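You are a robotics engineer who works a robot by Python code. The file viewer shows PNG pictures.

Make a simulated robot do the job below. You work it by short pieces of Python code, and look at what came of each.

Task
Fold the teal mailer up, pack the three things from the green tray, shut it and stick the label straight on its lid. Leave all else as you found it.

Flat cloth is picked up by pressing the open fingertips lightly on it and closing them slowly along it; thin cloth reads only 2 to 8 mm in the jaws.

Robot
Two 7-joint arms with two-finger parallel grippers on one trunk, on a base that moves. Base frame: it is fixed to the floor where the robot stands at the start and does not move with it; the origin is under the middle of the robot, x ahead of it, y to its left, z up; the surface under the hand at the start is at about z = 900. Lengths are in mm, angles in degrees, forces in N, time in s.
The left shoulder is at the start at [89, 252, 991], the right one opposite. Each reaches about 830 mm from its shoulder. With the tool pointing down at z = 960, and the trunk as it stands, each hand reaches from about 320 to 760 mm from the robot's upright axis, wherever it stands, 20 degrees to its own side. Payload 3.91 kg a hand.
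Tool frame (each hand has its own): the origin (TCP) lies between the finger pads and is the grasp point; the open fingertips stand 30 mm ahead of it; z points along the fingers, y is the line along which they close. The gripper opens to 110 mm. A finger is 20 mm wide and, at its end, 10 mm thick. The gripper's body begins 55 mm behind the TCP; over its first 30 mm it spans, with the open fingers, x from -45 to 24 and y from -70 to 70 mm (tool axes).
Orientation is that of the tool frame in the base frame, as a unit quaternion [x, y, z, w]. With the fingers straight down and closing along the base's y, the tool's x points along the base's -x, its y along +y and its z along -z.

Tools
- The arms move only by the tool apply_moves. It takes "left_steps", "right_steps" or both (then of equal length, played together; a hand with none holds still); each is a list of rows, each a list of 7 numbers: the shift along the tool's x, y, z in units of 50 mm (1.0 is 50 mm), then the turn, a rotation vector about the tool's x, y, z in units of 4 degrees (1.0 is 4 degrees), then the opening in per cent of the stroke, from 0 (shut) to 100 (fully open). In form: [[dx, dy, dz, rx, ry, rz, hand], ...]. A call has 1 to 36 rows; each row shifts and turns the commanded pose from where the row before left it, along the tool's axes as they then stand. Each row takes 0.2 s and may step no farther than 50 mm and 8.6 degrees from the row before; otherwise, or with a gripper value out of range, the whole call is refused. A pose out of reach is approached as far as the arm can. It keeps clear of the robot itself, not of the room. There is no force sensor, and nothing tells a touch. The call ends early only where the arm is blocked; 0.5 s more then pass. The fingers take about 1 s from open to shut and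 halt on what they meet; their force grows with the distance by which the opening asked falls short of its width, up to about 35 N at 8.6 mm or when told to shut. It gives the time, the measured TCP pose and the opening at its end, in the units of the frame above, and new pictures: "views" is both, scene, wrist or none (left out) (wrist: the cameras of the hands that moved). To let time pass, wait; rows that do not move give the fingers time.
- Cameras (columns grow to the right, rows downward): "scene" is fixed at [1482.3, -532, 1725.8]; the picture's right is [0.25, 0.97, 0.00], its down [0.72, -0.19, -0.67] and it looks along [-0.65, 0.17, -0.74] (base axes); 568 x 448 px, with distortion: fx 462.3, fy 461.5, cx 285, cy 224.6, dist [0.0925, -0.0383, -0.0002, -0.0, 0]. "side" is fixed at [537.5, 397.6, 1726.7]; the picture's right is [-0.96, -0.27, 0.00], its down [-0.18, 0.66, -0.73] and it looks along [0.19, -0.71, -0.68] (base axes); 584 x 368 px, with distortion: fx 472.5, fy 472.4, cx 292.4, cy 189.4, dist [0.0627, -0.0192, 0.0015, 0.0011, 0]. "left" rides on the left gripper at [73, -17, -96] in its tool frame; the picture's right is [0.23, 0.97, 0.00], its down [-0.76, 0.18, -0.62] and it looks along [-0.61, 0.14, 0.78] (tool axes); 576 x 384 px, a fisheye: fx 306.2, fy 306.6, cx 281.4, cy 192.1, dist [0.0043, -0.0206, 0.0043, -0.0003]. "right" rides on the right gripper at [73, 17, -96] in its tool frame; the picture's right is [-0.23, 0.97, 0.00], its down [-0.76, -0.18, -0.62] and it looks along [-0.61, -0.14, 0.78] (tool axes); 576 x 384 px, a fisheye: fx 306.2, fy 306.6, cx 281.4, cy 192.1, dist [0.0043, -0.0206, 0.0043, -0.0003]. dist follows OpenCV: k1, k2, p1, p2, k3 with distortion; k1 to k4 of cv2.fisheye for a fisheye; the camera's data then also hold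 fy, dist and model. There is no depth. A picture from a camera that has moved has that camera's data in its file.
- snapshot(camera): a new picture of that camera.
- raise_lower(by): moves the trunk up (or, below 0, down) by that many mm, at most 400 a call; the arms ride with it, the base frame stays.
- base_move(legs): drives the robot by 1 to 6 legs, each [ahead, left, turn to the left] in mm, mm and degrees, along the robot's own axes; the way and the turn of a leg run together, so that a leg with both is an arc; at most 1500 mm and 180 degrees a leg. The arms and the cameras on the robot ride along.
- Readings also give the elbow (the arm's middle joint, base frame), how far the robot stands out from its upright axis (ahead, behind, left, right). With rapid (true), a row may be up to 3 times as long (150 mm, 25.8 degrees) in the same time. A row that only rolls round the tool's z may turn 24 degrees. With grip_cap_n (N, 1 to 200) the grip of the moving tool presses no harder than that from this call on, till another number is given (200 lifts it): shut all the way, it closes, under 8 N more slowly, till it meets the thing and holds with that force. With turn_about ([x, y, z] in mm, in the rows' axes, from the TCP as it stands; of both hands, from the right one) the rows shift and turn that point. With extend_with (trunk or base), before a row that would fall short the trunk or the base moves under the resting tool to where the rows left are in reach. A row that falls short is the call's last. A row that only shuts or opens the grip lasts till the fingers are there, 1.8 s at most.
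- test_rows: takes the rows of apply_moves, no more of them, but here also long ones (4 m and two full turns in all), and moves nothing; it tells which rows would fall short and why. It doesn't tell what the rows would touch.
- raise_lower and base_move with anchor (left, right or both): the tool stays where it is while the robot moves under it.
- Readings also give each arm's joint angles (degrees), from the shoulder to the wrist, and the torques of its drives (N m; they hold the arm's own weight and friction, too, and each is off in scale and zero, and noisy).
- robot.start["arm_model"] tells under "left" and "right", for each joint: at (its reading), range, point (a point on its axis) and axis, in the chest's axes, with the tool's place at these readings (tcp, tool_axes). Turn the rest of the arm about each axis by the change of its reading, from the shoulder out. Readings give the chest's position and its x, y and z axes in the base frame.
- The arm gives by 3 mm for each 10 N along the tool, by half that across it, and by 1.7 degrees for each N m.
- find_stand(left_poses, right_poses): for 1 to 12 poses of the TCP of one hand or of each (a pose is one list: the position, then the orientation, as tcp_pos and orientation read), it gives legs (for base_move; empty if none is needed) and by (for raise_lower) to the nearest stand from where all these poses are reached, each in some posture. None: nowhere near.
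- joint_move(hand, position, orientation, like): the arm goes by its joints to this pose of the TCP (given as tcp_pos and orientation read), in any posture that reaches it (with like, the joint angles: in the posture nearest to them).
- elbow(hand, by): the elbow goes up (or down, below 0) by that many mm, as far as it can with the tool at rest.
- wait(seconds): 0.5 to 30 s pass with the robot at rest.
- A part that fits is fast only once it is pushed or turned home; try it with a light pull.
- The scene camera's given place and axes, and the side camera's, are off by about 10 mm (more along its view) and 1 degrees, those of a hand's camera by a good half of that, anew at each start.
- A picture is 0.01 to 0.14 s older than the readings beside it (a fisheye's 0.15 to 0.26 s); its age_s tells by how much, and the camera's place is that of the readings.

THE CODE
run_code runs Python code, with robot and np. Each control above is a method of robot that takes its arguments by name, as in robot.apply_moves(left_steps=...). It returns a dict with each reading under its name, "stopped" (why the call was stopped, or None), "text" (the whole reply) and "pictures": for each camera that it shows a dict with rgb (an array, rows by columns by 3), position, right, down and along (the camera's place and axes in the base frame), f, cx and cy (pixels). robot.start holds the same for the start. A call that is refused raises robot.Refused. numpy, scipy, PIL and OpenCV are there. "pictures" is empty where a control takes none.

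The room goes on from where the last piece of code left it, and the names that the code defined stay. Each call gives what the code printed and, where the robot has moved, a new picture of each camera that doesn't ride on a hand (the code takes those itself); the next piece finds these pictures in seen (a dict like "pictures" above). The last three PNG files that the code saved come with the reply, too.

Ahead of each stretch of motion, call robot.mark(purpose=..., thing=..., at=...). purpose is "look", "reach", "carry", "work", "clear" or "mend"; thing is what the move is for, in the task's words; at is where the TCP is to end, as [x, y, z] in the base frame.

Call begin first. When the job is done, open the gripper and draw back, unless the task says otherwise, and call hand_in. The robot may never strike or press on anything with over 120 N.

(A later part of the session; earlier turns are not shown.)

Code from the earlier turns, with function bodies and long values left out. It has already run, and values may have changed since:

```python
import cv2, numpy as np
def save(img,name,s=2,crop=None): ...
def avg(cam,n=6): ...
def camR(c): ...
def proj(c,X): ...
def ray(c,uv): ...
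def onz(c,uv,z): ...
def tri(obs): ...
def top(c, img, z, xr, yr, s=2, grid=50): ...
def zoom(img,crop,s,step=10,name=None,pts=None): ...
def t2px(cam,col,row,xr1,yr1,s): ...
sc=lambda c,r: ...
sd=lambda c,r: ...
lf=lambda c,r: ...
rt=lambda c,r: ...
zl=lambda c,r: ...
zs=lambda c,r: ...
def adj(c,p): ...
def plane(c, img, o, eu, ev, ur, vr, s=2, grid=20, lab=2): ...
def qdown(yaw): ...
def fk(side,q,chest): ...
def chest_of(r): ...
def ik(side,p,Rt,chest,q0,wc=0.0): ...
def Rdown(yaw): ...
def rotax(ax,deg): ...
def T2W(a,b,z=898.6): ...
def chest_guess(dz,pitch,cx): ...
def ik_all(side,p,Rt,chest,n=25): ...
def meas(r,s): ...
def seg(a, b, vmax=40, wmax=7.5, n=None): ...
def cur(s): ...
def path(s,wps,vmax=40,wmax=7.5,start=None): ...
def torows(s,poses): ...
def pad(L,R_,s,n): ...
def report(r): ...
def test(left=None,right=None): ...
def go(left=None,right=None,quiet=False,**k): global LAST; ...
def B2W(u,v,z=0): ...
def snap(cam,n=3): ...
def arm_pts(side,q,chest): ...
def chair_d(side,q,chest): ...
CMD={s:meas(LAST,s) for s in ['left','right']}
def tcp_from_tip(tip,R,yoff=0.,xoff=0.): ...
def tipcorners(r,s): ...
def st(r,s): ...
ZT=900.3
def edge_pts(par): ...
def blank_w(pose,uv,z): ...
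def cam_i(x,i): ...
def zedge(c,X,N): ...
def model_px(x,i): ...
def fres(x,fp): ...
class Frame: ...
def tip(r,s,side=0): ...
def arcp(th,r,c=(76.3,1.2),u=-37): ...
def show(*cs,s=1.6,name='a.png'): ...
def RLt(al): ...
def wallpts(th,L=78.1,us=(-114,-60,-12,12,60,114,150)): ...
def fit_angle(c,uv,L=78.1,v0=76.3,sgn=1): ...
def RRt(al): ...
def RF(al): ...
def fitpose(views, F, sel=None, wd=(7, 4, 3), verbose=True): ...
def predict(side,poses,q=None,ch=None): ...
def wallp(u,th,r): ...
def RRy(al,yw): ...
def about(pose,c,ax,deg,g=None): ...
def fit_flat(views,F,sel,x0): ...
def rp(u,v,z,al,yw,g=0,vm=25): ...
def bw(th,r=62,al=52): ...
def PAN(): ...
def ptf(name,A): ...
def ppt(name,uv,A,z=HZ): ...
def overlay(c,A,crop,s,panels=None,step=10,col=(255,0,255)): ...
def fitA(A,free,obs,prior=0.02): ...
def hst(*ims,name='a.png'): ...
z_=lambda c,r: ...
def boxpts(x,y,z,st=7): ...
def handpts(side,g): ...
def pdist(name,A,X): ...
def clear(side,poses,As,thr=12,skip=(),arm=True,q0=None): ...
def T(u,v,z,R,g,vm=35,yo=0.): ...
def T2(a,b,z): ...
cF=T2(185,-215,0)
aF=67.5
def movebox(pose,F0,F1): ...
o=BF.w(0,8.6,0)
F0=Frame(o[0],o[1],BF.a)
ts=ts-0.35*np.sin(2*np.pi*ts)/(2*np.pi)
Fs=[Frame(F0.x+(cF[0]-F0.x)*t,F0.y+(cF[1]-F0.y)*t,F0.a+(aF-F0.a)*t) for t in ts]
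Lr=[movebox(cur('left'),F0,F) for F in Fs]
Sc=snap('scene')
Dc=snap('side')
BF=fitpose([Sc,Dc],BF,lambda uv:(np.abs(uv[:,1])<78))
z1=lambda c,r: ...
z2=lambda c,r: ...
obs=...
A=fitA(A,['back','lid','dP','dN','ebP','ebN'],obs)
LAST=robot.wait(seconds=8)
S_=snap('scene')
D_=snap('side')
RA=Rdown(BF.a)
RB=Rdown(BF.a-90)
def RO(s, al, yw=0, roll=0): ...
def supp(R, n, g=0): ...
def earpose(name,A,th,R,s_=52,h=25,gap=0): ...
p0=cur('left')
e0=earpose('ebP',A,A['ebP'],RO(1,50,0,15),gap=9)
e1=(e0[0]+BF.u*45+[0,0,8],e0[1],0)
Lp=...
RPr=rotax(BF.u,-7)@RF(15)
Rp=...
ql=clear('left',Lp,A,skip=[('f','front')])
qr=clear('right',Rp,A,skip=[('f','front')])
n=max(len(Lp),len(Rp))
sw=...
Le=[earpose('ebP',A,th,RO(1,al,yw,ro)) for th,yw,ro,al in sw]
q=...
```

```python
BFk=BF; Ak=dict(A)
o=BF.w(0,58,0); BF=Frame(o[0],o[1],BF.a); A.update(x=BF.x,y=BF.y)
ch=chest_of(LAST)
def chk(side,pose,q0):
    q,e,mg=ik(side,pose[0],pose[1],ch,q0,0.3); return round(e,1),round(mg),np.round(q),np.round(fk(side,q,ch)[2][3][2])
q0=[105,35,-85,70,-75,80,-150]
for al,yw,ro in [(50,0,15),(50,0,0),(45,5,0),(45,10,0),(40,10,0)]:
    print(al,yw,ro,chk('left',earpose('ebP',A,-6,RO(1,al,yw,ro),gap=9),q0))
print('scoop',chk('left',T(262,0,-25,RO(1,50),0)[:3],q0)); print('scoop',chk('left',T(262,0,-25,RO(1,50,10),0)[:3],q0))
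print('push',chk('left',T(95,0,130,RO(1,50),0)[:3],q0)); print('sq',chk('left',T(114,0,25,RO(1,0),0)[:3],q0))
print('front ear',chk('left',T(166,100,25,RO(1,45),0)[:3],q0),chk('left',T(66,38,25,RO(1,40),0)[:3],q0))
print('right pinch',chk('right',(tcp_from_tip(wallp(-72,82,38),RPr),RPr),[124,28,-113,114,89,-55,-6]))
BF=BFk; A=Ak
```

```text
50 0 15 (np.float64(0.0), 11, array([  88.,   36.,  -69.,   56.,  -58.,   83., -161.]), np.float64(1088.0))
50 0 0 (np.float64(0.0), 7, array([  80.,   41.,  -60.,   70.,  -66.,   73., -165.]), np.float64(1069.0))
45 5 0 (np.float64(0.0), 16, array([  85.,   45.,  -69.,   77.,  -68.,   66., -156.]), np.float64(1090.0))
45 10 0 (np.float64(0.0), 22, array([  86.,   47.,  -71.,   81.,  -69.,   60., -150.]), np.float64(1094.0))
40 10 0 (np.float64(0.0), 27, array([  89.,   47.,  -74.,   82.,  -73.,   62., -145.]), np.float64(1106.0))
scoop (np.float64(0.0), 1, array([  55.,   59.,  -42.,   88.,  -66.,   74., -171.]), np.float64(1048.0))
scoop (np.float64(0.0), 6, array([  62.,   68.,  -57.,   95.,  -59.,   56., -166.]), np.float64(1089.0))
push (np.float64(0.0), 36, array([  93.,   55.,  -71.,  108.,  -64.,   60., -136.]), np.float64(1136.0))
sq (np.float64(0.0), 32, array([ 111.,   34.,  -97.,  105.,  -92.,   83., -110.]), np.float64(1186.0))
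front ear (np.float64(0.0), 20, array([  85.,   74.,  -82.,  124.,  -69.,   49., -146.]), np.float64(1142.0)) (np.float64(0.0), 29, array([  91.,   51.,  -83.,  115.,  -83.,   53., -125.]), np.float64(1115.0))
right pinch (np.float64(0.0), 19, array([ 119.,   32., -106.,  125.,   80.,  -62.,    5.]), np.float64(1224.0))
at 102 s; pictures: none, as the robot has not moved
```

```python
p0=cur('left'); Lp=path('left',[(p0[0]+BF.v*58,None,None,15)])
robot.mark(purpose='carry',thing='teal mailer, slide it nearer',at=[float(a) for a in Lp[-1][0]])
go(Lp); o=BF.w(0,58,0); BF=Frame(o[0],o[1],BF.a)
Sc=snap('scene'); Dc=snap('side')
BF=fitpose([Sc,Dc],BF,lambda uv:(np.abs(uv[:,1])<78)); A.update(x=BF.x,y=BF.y,a=BF.a); RA=Rdown(BF.a); RB=Rdown(BF.a-90)
p0=cur('left')
Lp=[(p0[0],p0[1],30)]
e0=earpose('ebP',A,A['ebP'],RO(1,45,3,8),gap=13); e1=(e0[0]+BF.u*42+[0,0,8],e0[1],0)
Lp+=path('left',[(p0[0]+[0,0,58]+BF.u*8,p0[1],30,30),T(90,65,115,rotax([0,0,1],-45)@RA,10),T(215,0,95,RO(1,22,8),0),T(230,-85,60,RO(1,38,5,4),0),e1,e0+(23,)],start=Lp[-1])
RPr=rotax(BF.u,-7)@RF(15)
Rp=[cur('right')]*3
Rp+=path('right',[T(-200,75,135,rotax([0,0,1],-25)@RF(8),36),T(-92,91,102,RPr,36),(tcp_from_tip(wallp(-72,82,38),RPr),RPr,36,22)])
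ql=clear('left',Lp,A,skip=[('f','front')]); qr=clear('right',Rp,A,skip=[('f','front')]); print(len(Lp),len(Rp),np.round(ql[-1]),np.round(qr[-1]))
test(Lp,Rp); hst(overlay(Sc,dict(A,front=90),(220,60,480,260),3.2))
```

```text
left at [ 521.2 -141.4  970.4] err [-0.1  1.9  0.6] [-0.3 -0.1  0.2] open 2.7 q [106.   6. -91. 100. -94.  99.   4.]
right at [ 478.3 -455.8 1077.6] err [ 0.3 -0.4 -2.7] [ 0.1 -0.  -0.2] open 39.8 q [ 145.   57. -122.  106.  107.  -83.   43.]
pose [ 611.59 -126.41   67.61] [43, 0] rms px 0.62
20 [('f-', 'ebP', 11)]
21 [('f+', 'ebP', 7), ('f-', 'ebP', 3)]
22 [('f+', 'ebP', 3), ('f-', 'ebP', 0)]
23 20 [  87.   40.  -68.   67.  -65.   75. -156.] [ 126.   29. -114.  125.   83.  -54.    7.]
every row is in reach
at 103 s; pictures: scene, side, a.png
```

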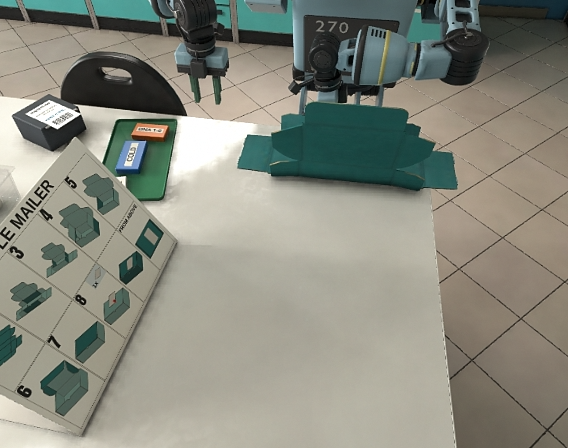

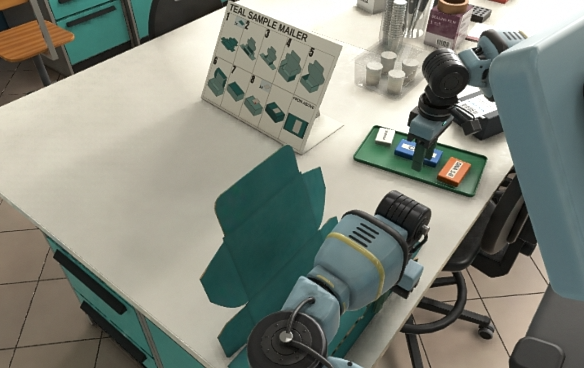

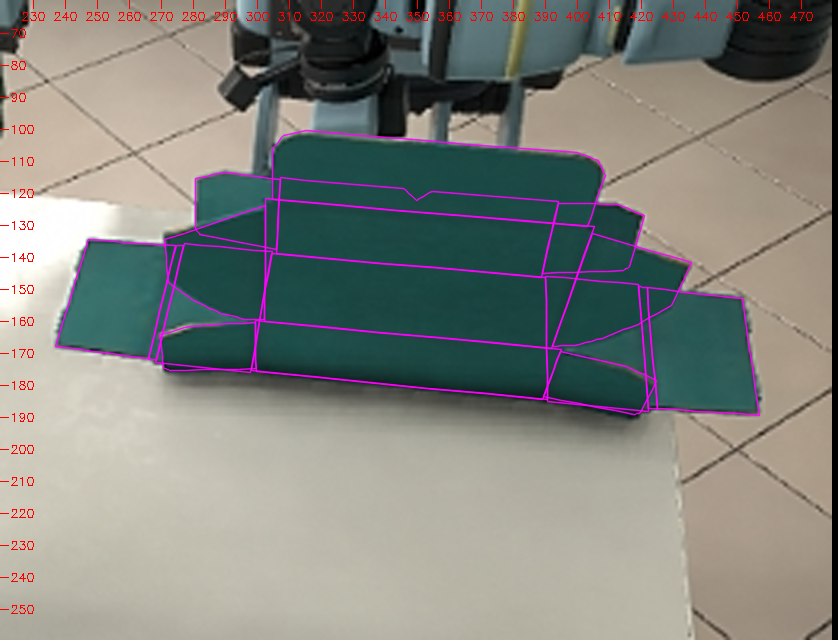

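```python
p0=cur('left')
Lp=[(p0[0],p0[1],30)]
e0=earpose('ebP',A,A['ebP'],RO(1,45,2,10),gap=17); e1=(e0[0]+BF.u*42+[0,0,8],e0[1],0)
Lp+=path('left',[(p0[0]+[0,0,58]+BF.u*8,p0[1],30,30),T(90,65,115,rotax([0,0,1],-45)@RA,10),T(215,0,95,RO(1,22,8),0),T(230,-88,60,RO(1,38,5,5),0),e1,e0+(23,)],start=Lp[-1])
robot.mark(purpose='reach',thing='teal mailer, left back ear',at=[float(a) for a in Lp[-1][0]])
go(Lp,Rp)
Sc=snap('scene',1); Dc=snap('side',1); Lc=snap('left',1); Rc=snap('right',1)
hst(overlay(Lc,A,(0,0,576,300),1.4,step=0),overlay(Rc,A,(0,0,576,300),1.4,step=0))
```

```text
left at [7.911e+02 3.000e-01 9.359e+02] err [0.1 1.8 0.4] [-0.  -0.3  0. ] open 0.0 q [  90.   38.  -74.   62.  -60.   76. -159.]
right at [ 503.1 -168.   968.1] err [ 0.6 -0.3  0.2] [ 0.2 -0.   0.2] open 36.0 q [ 125.   30. -113.  125.   82.  -55.    6.]
at 109 s; pictures: scene, side, a.png
```

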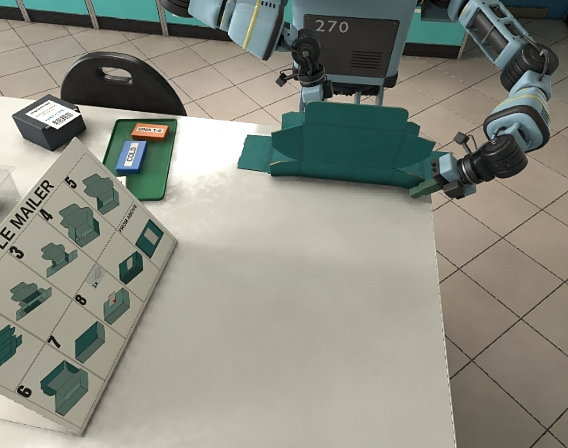

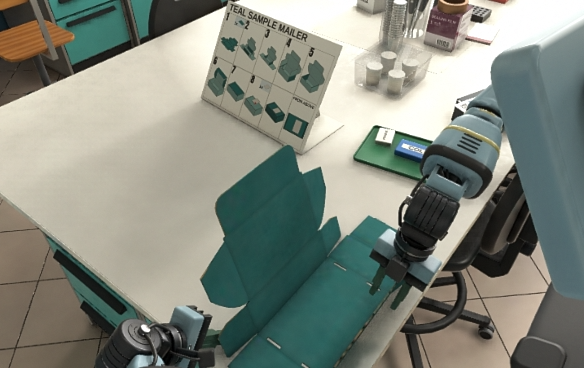

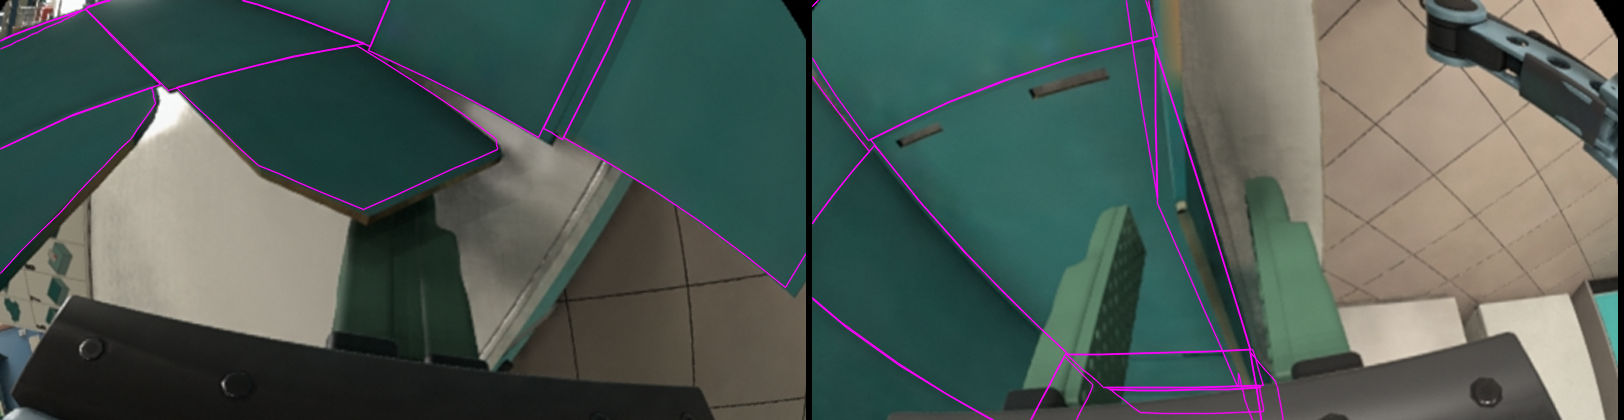

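```python
p0=cur('right'); robot.mark(purpose='work',thing='teal mailer, hold the front wall',at=[float(a) for a in p0[0]])
go(None,[(p0[0],p0[1],0),(p0[0]-[0,0,3],p0[1],0)],grip_cap_n=30); A.update(front=83)
sw=[(0,2,10,45),(14,2,10,45),(30,3,10,46),(46,6,8,47),(64,11,5,48),(82,18,2,48),(100,25,0,47),(118,32,0,46),(134,39,0,45),(146,44,0,45),(153,47,0,45)]
Le=[earpose('ebP',dict(A,back=73),th,RO(1,al,yw,ro),s_=54,h=20) for th,yw,ro,al in sw]
q=clear('left',Le,[dict(A,ebP=s[0],back=b) for s,b in zip(sw,[71,75,78,78,78,78,76,74,72,72,72])],skip=[('f','ebP')]); print(np.round(q[-1]))
print([np.round(BF.b(p[0]+p[1][:,2]*30)).tolist() for p in Le])
```

```text
left at [7.908e+02 8.000e-01 9.359e+02] err [-0.2  2.3  0.4] [-0.  -0.3  0. ] open 0.0 q [  90.   38.  -74.   62.  -60.   76. -160.]
right at [ 502.7 -168.1  969.9] err [ 0.2 -0.4  5. ] [ 0.  -0.3  0.1] open 2.6 q [ 125.   30. -113.  125.   82.  -55.    6.]
0 [('f+', 'oP', 10)]
1 [('f+', 'oP', 12)]
[  87.   48.  -82.  118. -132.   50.  -55.]
[[168.0, -92.0, 17.0], [169.0, -81.0, 21.0], [167.0, -67.0, 25.0], [161.0, -53.0, 29.0], [148.0, -41.0, 33.0], [132.0, -33.0, 35.0], [114.0, -30.0, 36.0], [95.0, -33.0, 35.0], [81.0, -41.0, 33.0], [73.0, -48.0, 31.0], [69.0, -52.0, 29.0]]
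at 111 s; pictures: scene, side
```

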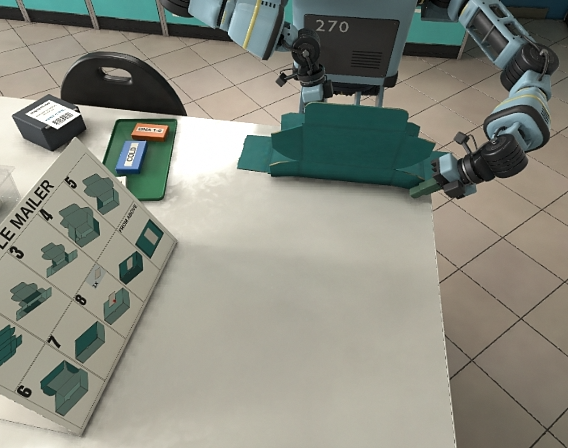

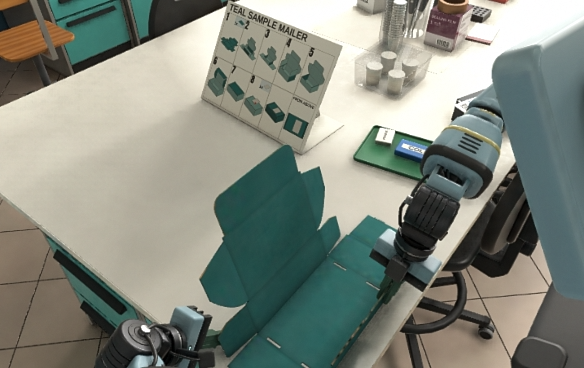

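```python
robot.mark(purpose='work',thing='teal mailer, left back ear',at=[float(a) for a in Le[-1][0]])
go(Le); print(st(LAST,'left'))
Lc=snap('left',1); Rc=snap('right',1); Dc=snap('side',1); B=dict(A,ebP=150)
hst(overlay(Lc,B,(0,0,576,300),1.4,step=0,panels=['base','back','ebP','lid']),overlay(Dc,B,(190,230,350,368),4,panels=['base','back','ebP','lid']))
```

```text
left at [678.  -61.  951.8] err [0.5 1.9 0.9] [ 0.  -0.2  0.2] open 0.0 q [  85.   48.  -79.  119. -132.   51.  -55.]
right at [ 502.4 -168.2  969.8] err [-0.1 -0.5  4.9] [-0.1 -0.3  0.1] open 2.6 q [ 125.   30. -113.  125.   82.  -56.    6.]
(array([678. , -61. , 951.8]), array([0.5, 1.9, 0.9]), array([15.1,  2.6,  7.5,  3. , -0.5, -0.7,  0.1]))
at 113 s; pictures: scene, side, a.png
```

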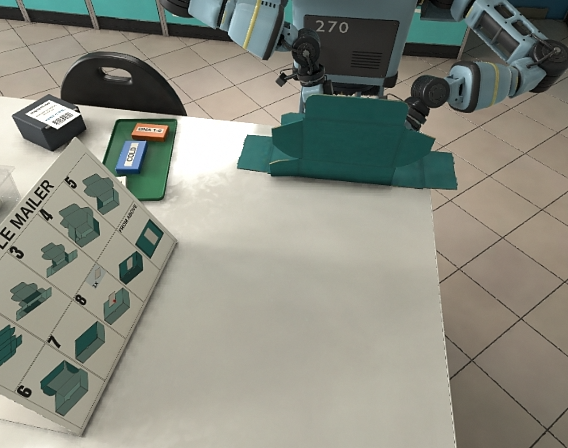

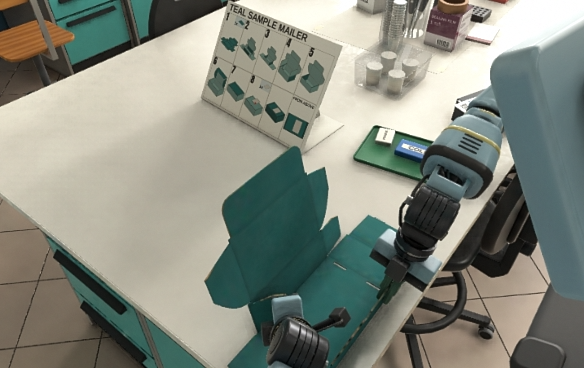

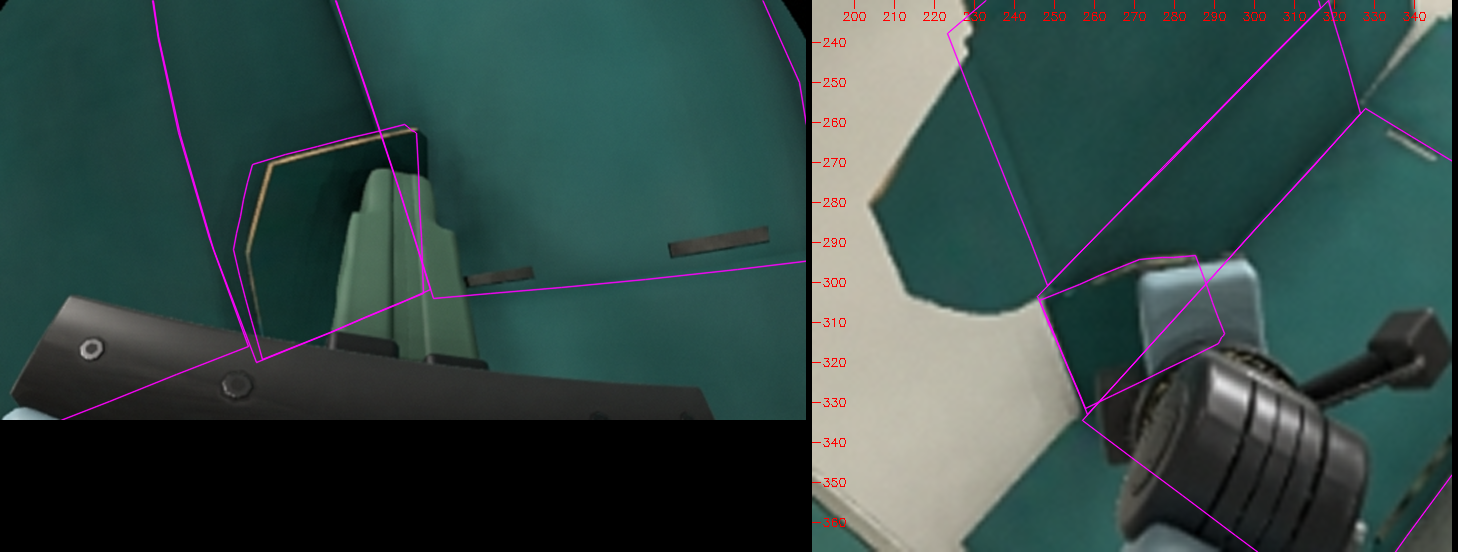

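```python
Lp=[Le[9],Le[8],Le[7],Le[6],Le[5]]
Lp+=path('left',[T(165,-15,38,RO(1,46,12),0,20),T(200,15,42,RO(1,45,6),0,25)],start=Lp[-1])
robot.mark(purpose='clear',thing='teal mailer, left back ear',at=[float(a) for a in Lp[-1][0]])
go(Lp)
Lc=snap('left',1); Rc=snap('right',1); Dc=snap('side',1); Sc=snap('scene',1); B=dict(A,ebP=85,back=74)
hst(overlay(Lc,B,(0,0,576,300),1.6,step=20,panels=['base','back','ebP','lid','efP']),overlay(Dc,B,(190,230,350,368),4,panels=['base','back','ebP','lid']))
```

```text
left at [678.8  84.9 963.4] err [-1.1  0.3 -0.1] [ 0.  -0.2 -0.2] open 0.0 q [  87.   70.  -77.  109.  -63.   55. -149.]
right at [ 502.4 -168.2  969.8] err [-0.1 -0.5  4.9] [-0.1 -0.3  0.1] open 2.6 q [ 125.   30. -113.  125.   82.  -56.    6.]
at 116 s; pictures: scene, side, a.png
```

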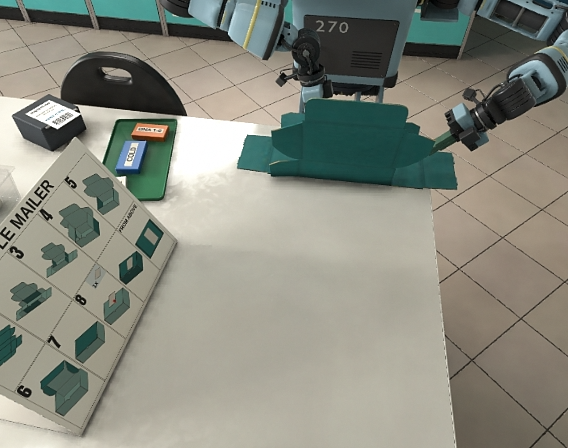

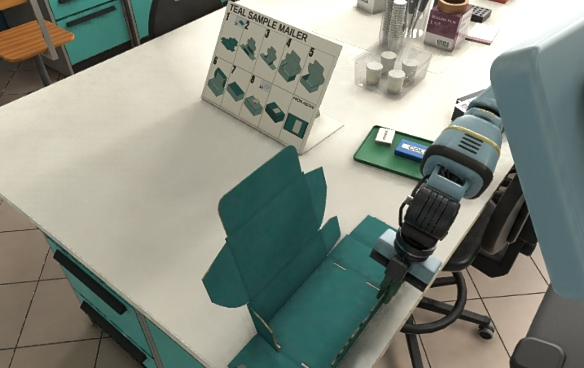

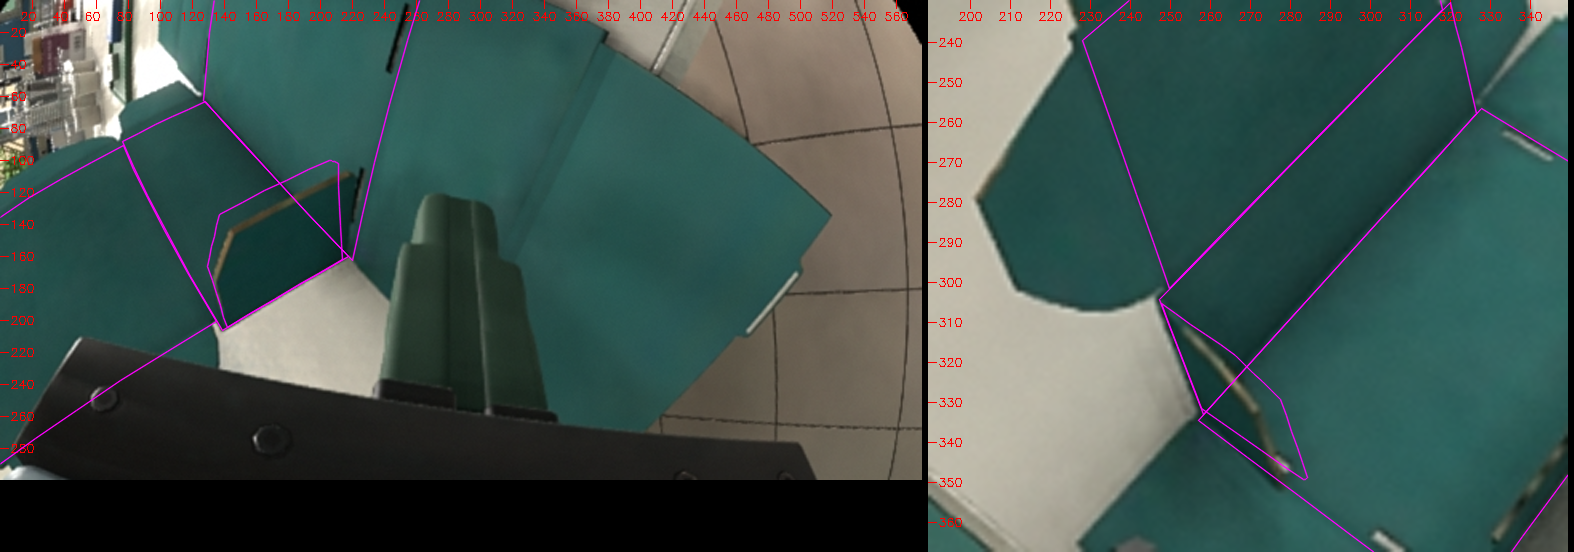

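```python
A.update(ebP=73,back=73)
R45=RO(1,45)
Lp=path('left',[T(214,70,38,R45,0,30),T(205,114,30,R45,0,25),earpose('efP',A,-10,R45,s_=54,h=24,gap=6)+(22,)])
ths=[2,18,36,54,72,90,108,124,139,151,160,167]
Le=[earpose('efP',A,th,R45,s_=54,h=24) for th in ths]
ql=clear('left',Lp,A,thr=6); q=clear('left',Le,[dict(A,efP=t) for t in ths],skip=[('f','efP')],q0=ql[-1],thr=8); print(np.round(ql[-1]),np.round(q[-1]))
print([np.round(BF.b(p[0]+p[1][:,2]*30)).tolist() for p in Le])
```

```text
4 [('f+', 'efP', 4), ('f-', 'efP', 3)]
5 [('f+', 'efP', -1), ('f-', 'efP', -1)]
[  83.   75.  -80.  125.  -70.   48. -146.] [  89.   55.  -83.  119.  -81.   47. -128.]
[[168.0, 88.0, 24.0], [169.0, 74.0, 26.0], [165.0, 58.0, 28.0], [155.0, 43.0, 29.0], [140.0, 31.0, 31.0], [121.0, 26.0, 32.0], [107.0, 25.0, 32.0], [93.0, 29.0, 31.0], [81.0, 36.0, 30.0], [72.0, 44.0, 29.0], [67.0, 51.0, 28.0], [64.0, 57.0, 28.0]]
at 116 s; pictures: none, as the robot has not moved
```

```python
Lp=path('left',[T(214,70,38,R45,0,30),T(205,118,30,R45,0,25),earpose('efP',A,-10,R45,s_=54,h=24,gap=14)+(22,)])
robot.mark(purpose='reach',thing='teal mailer, left front ear',at=[float(a) for a in Lp[-1][0]])
go(Lp,quiet=True)
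robot.mark(purpose='work',thing='teal mailer, left front ear',at=[float(a) for a in Le[-1][0]])
go(Le); print(st(LAST,'left'),np.round(BF.b(tip(LAST,'left')),1))
LAST=robot.wait(seconds=8)
Lc=snap('left',1); Rc=snap('right',1); B=dict(A,efP=167)
hst(overlay(Lc,B,(0,0,576,300),1.4,step=0,panels=['base','front','efP','ebP']),overlay(Rc,B,(0,0,576,300),1.4,step=0,panels=['base','front','efP','ebP']))
```

```text
left at [592.7 -25.  948.9] err [ 1.6  1.1 -0.3] [-0.  -0.2 -0.1] open 0.0 q [  89.   55.  -83.  119.  -81.   47. -128.]
right at [ 502.4 -168.3  969.8] err [-0.1 -0.6  4.9] [-0.1 -0.5  0.1] open 2.6 q [ 125.   30. -113.  125.   82.  -56.    6.]
(array([592.7, -25. , 948.9]), array([ 1.6,  1.1, -0.3]), array([13.9,  2.8,  7.1,  2.9,  0.3, -0.6,  0.1])) [65.4 56.1 27.4]
at 129 s; pictures: scene, side, a.png
```

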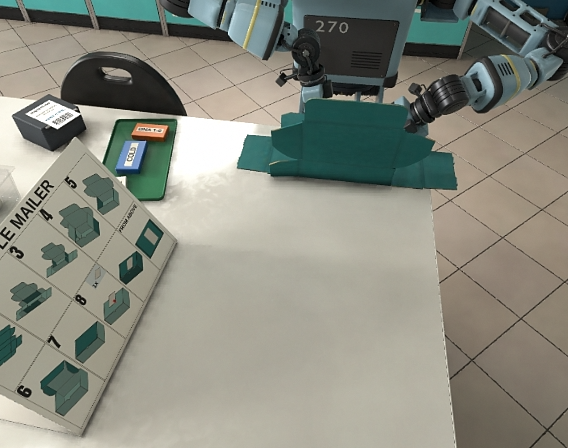

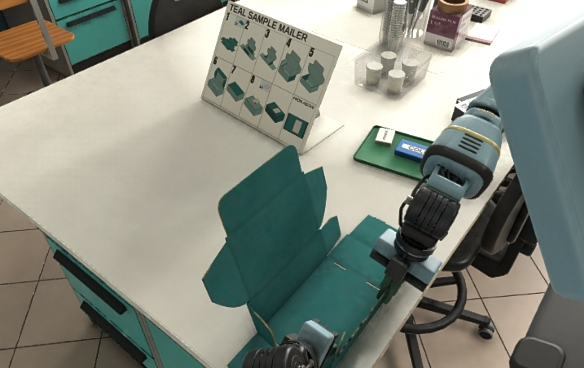

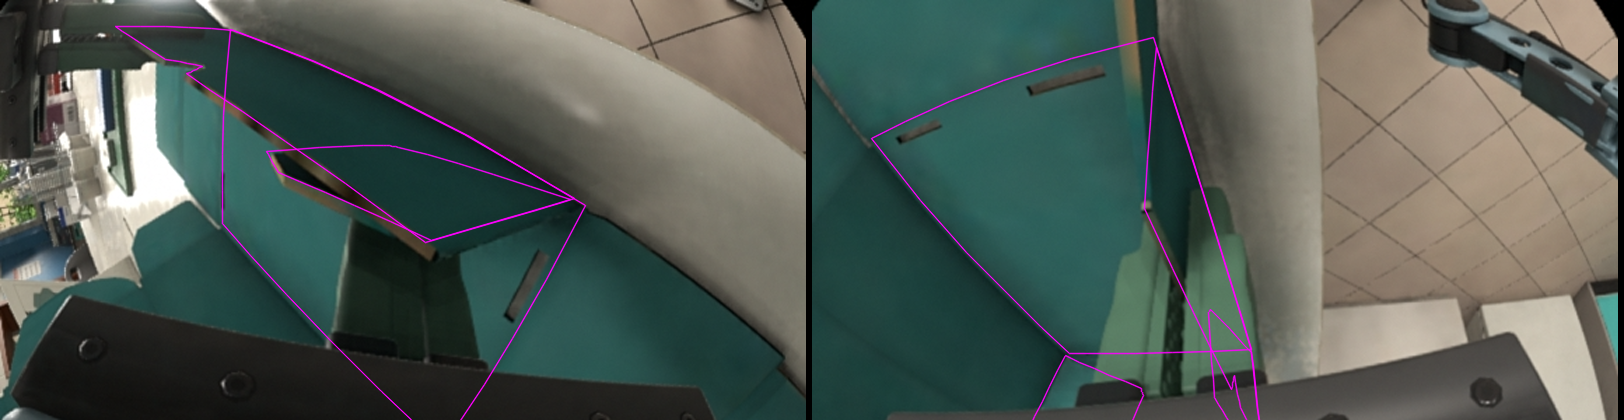

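```python
Lp=[Le[i] for i in (10,9,8,7,6,5,4)]
Rh=RO(1,4,-12,14)
Lp+=path('left',[T(165,15,55,RO(1,36,-2,3),10,22),T(150,-25,105,RO(1,14,-8,10),30,22),T(128,-48,112,Rh,36,15)],start=Lp[-1])
A.update(efP=85)
ql=clear('left',Lp[7:],A,thr=10); print(np.round(ql[-1]))
robot.mark(purpose='reach',thing='teal mailer, left back ear',at=[float(a) for a in Lp[-1][0]])
go(Lp)
Lc=snap('left',2); Dc=snap('side',1)
hst(overlay(Lc,A,(60,0,500,300),3,step=20,panels=['base','front','efP','ebP','back','oP']))
```

```text
[ 113.   29.  -88.   79.  -74.  100. -140.]
left at [ 713.   -25.7 1042.1] err [0.4 1.7 0.9] [-0.   0.2  0.1] open 35.9 q [ 112.   29.  -86.   79.  -75.  101. -140.]
right at [ 502.5 -168.3  969.8] err [-0.  -0.6  4.9] [-0.1 -0.3 -0. ] open 2.6 q [ 125.   30. -113.  125.   82.  -55.    6.]
at 133 s; pictures: scene, side, a.png
```

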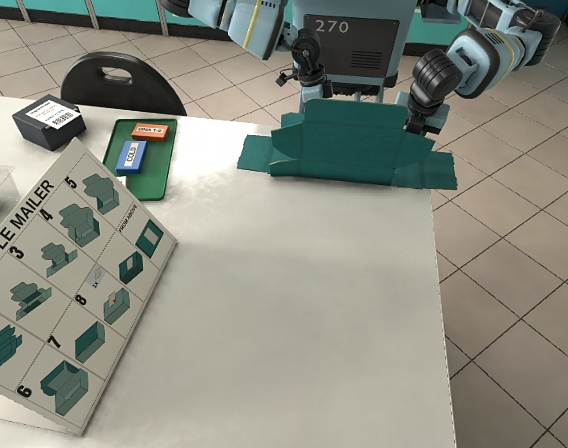

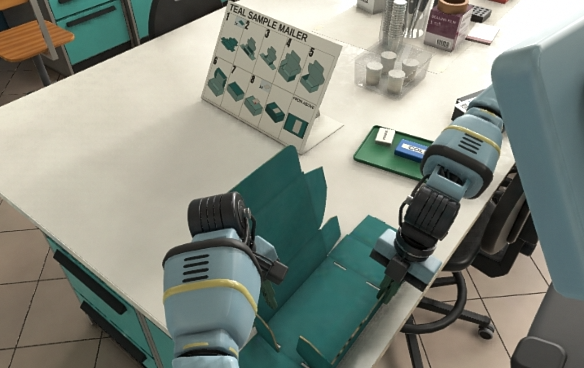

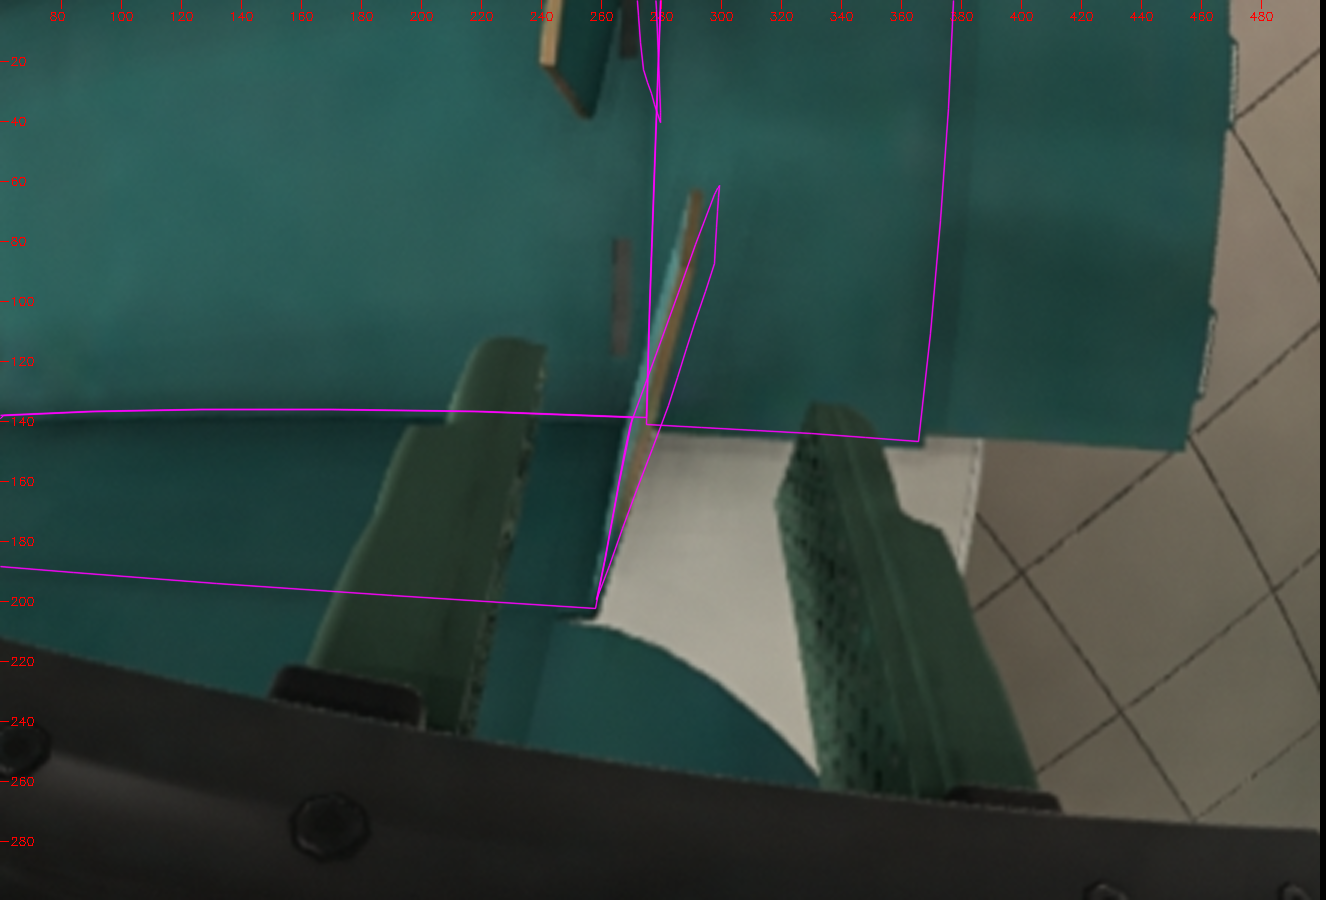

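```python
Sc=snap('scene',2)
obs=[(Lc,'base',(112,-40.5),np.array([266.7,98.8])),(Lc,'oP',(195.5,-78.3),np.array([367,148.3])),(Lc,'iP',(279.7,-70.8),np.array([454.6,149.6])),(Lc,'back',(114,-155.5),np.array([258.3,205.3])),
     (Lc,'ebP',(188,-137.3),np.array([291.3,62.5])),(Lc,'efP',(188,137.3),np.array([242,21])),(Dc,'lid',(-107,-306),np.array([301.5,172.5]))]
A2=fitA(A,['x','y','a','back','ebP','efP'],obs,prior=0.15); print(BF.b([A2['x'],A2['y'],ZT]))
A.update(back=A2['back'],ebP=A2['ebP'],efP=A2['efP'])
def pinch_ear(A,bk,du=0,h=3.,s_=57,g=0):
    B=dict(A,back=bk,ebP=90); R=RO(1,0,0,90-bk-8); X=ppt('ebP',[(114+s_,-76.4-h)],B)[0]+BF.u*du
    return (tcp_from_tip(X,R),R,g)
Lp=path('left',[pinch_ear(A,A['back'],8,95,s_=68,g=36)+(15,),pinch_ear(A,A['back'],7,3,g=36)+(24,)])
Lq=[pinch_ear(A,A['back'],1,3,g=0)]+[pinch_ear(A,b,1,3) for b in (78,84,90)]
q=clear('left',Lp,A,thr=8); clear('left',Lq,[dict(A,back=b,ebP=90) for b in (73,78,84,90)],q0=q[-1],thr=8,skip=[('f','ebP')]);
```

```text
{'x': 612.4, 'y': -125.5, 'a': 67.4, 'back': 73.0, 'ebP': 76.7, 'efP': 100.3} res [ 3.3 -1.7 -0.5 -0.2 -0.7 -0.7  0.8 -1.7 -0.2 24.  -0.1  1.7  2.1 -0.4]
[ 1.11291031 -0.41308743  0.        ]
3 [('f+', 'ebP', 8)]
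4 [('f+', 'ebP', 7)]
5 [('f+', 'ebP', 7)]
2 [('f+', 'base', 8), ('f+', 'oP', 8), ('f-', 'base', 8)]
3 [('f+', 'base', 1), ('f+', 'oP', 1), ('f-', 'base', 1), ('f-', 'oP', 2)]
at 133 s; pictures: none, as the robot has not moved
```

```python
robot.mark(purpose='reach',thing='teal mailer, left back ear',at=[float(a) for a in Lp[-1][0]])
go(Lp,quiet=True); Lc0=snap('left',1)
robot.mark(purpose='work',thing='teal mailer, hold the back wall upright',at=[float(a) for a in Lq[-1][0]])
p=Lq[0]; go([(CMD['left'][0]*.5+p[0]*.5,p[1],16),p,p],quiet=True); print(LAST['left_opening'])
p0=cur('right'); up=-p0[1][:,2]
Rp=[(p0[0]+[0,0,3],p0[1],30)]+path('right',[(p0[0]+up*62,p0[1],32,22)],start=(p0[0]+[0,0,3],p0[1],30))
e=Lq[-1]; go([Lq[0]]+Lq[1:]+[(e[0]-[0,0,4],e[1],0)],Rp); print(np.round(BF.b(tip(LAST,'left')),1),st(LAST,'left'))
A.update(back=90,ebP=90,front=77)
Lc=snap('left',1); Rc=snap('right',1); Sc=snap('scene',2); Dc=snap('side',2)
hst(overlay(Sc,A,(220,50,480,220),3),overlay(Dc,A,(190,130,440,368),2.8)); hst(overlay(Lc,A,(0,0,576,300),1.4,step=0,panels=['base','front','efP','ebP','back']),overlay(Rc,A,(0,0,576,300),1.4,step=0,panels=['base','front','efP','ebP','back']),name='b.png')
```

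```text
9.1
left at [669.8 -24.7 934.7] err [0.3 1.2 4.6] [-0.2 -0.8  0.3] open 2.4 q [ 107.   36.  -98.  108. -104.   79. -106.]
right at [ 488.5 -180.9 1023.6] err [-1.1 -1.1 -0.7] [0.1 0.  0.1] open 31.6 q [ 132.   34. -109.  128.   92.  -59.    2.]
[116.3 -19.7   4.8] (array([669.8, -24.7, 934.7]), array([0.3, 1.2, 4.6]), array([15.6,  0.8,  5.5,  0.2, -0. , -0.2,  0. ]))
at 137 s; pictures: scene, side, a.png, b.png
```

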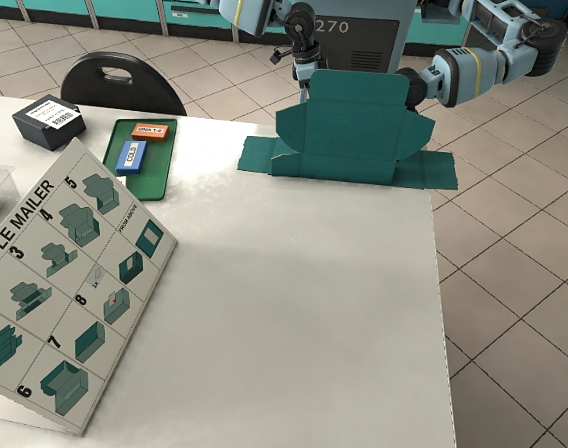

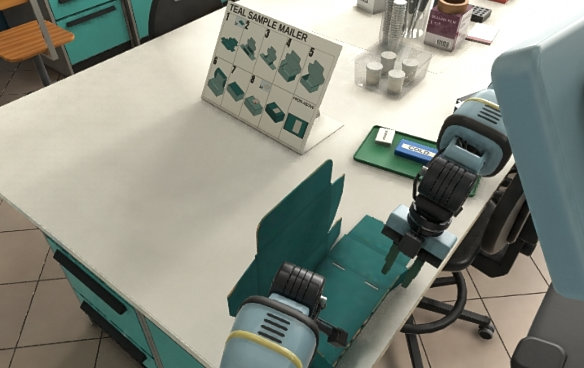

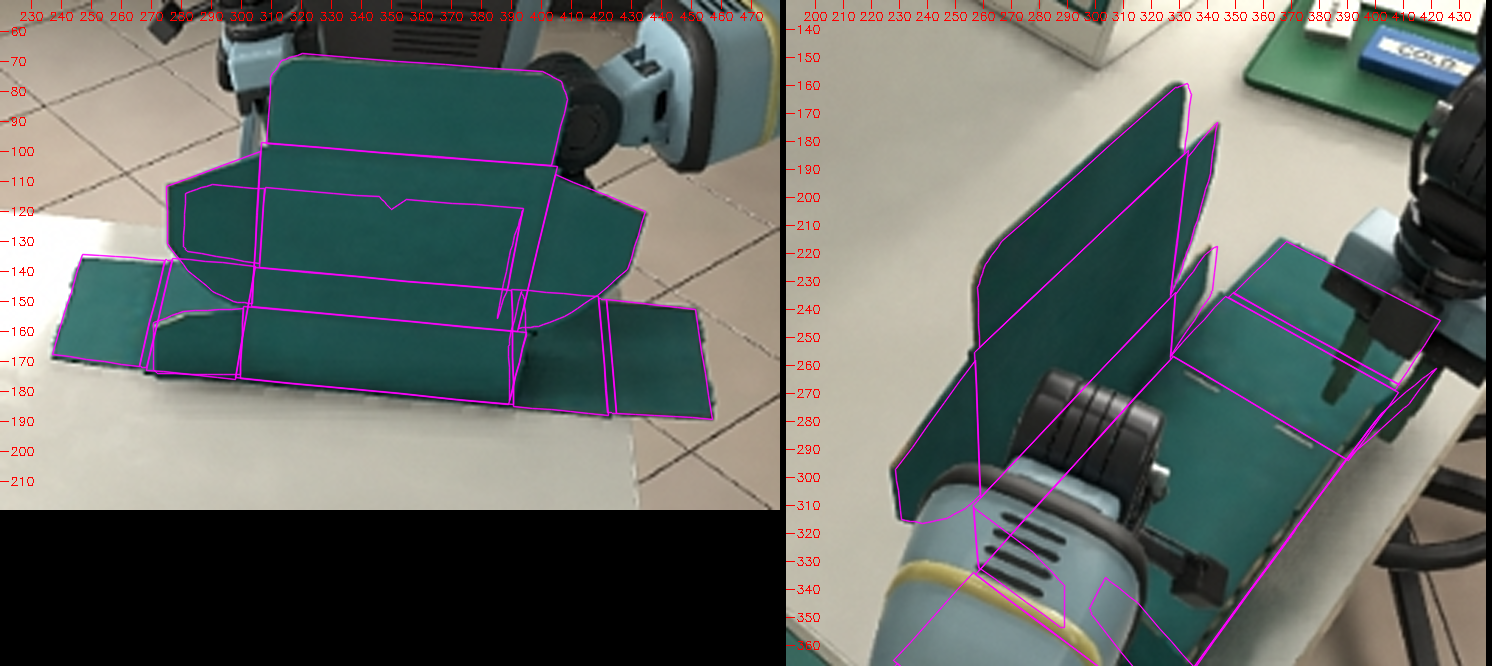

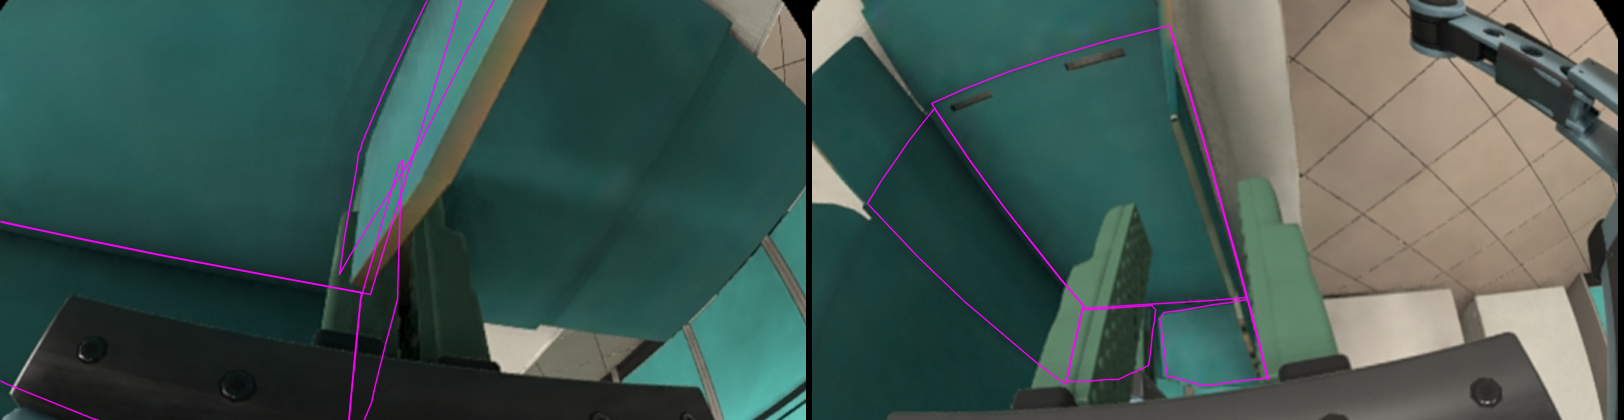

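```python
BF=fitpose([Sc,Dc],BF,lambda uv:(np.abs(uv[:,1])<78)); A.update(x=BF.x,y=BF.y,a=BF.a); RA=Rdown(BF.a); RB=Rdown(BF.a-90)
print(np.round(BF.b(tip(LAST,'right')),1),np.round(BF.b(tip(LAST,'left')),1))
RP2=rotax(BF.u,-2.5)@RF(15)
Rp=path('right',[(tcp_from_tip(wallp(-74,80,42),rotax(BF.u,-7)@RF(15)),rotax(BF.u,-7)@RF(15),32,22),(tcp_from_tip(wallp(-74,87.5,40),RP2),RP2,14,4)])
Rp+=[(Rp[-1][0],RP2,0)]*2
robot.mark(purpose='work',thing='teal mailer, stand the front wall up',at=[float(a) for a in Rp[-1][0]])
go(None,Rp); A.update(front=87.5)
p0=cur('left'); Rv=RO(1,0,0,0)
Lp=[(p0[0]+[0,0,4],p0[1],8),(p0[0]+[0,0,5],p0[1],22),(p0[0]+[0,0,8],p0[1],38)]
Lp+=path('left',[T(115,-3.5,18,Rv,40,7)],start=Lp[-1])
robot.mark(purpose='reach',thing='teal mailer, both left ears',at=[float(a) for a in Lp[-1][0]])
go(Lp)
Lc=snap('left',1); Rc=snap('right',2); Sc=snap('scene',2); Dc=snap('side',2)
B=dict(A,back=80,ebP=80,efP=98)
hst(overlay(Sc,B,(220,50,480,220),3),overlay(Rc,B,(160,160,400,290),3.5,panels=['base','front','efP','ebP','back'])); hst(overlay(Lc,B,(100,0,476,300),3,step=20,panels=['base','front','efP','ebP','back']),name='b.png')
```

```text
pose [ 614.82 -127.18   68.16] [45, 10] rms px 0.2
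[-89.1  93.7  94.5] [115.6 -17.5   4.8]
left at [669.8 -24.9 934.7] err [0.3 1.  4.6] [-0.3 -0.7  0.3] open 2.4 q [ 107.   36.  -98.  108. -104.   79. -106.]
right at [ 510.7 -173.9  971.3] err [-0.1 -0.3  0.9] [ 0.2 -0.2  0.3] open 2.6 q [ 125.   30. -112.  121.   91.  -56.   -2.]
left at [659.6 -20.  948.2] err [-1.2  1.7 -0.1] [ 0.   0.1 -0.3] open 39.8 q [ 108.   35.  -95.  104.  -94.   84. -110.]
right at [ 512.1 -173.7  971.5] err [ 1.3 -0.1  1.1] [ 0.1 -0.3  0.3] open 2.6 q [ 125.   30. -112.  121.   91.  -56.   -2.]
at 142 s; pictures: scene, side, a.png, b.png
```

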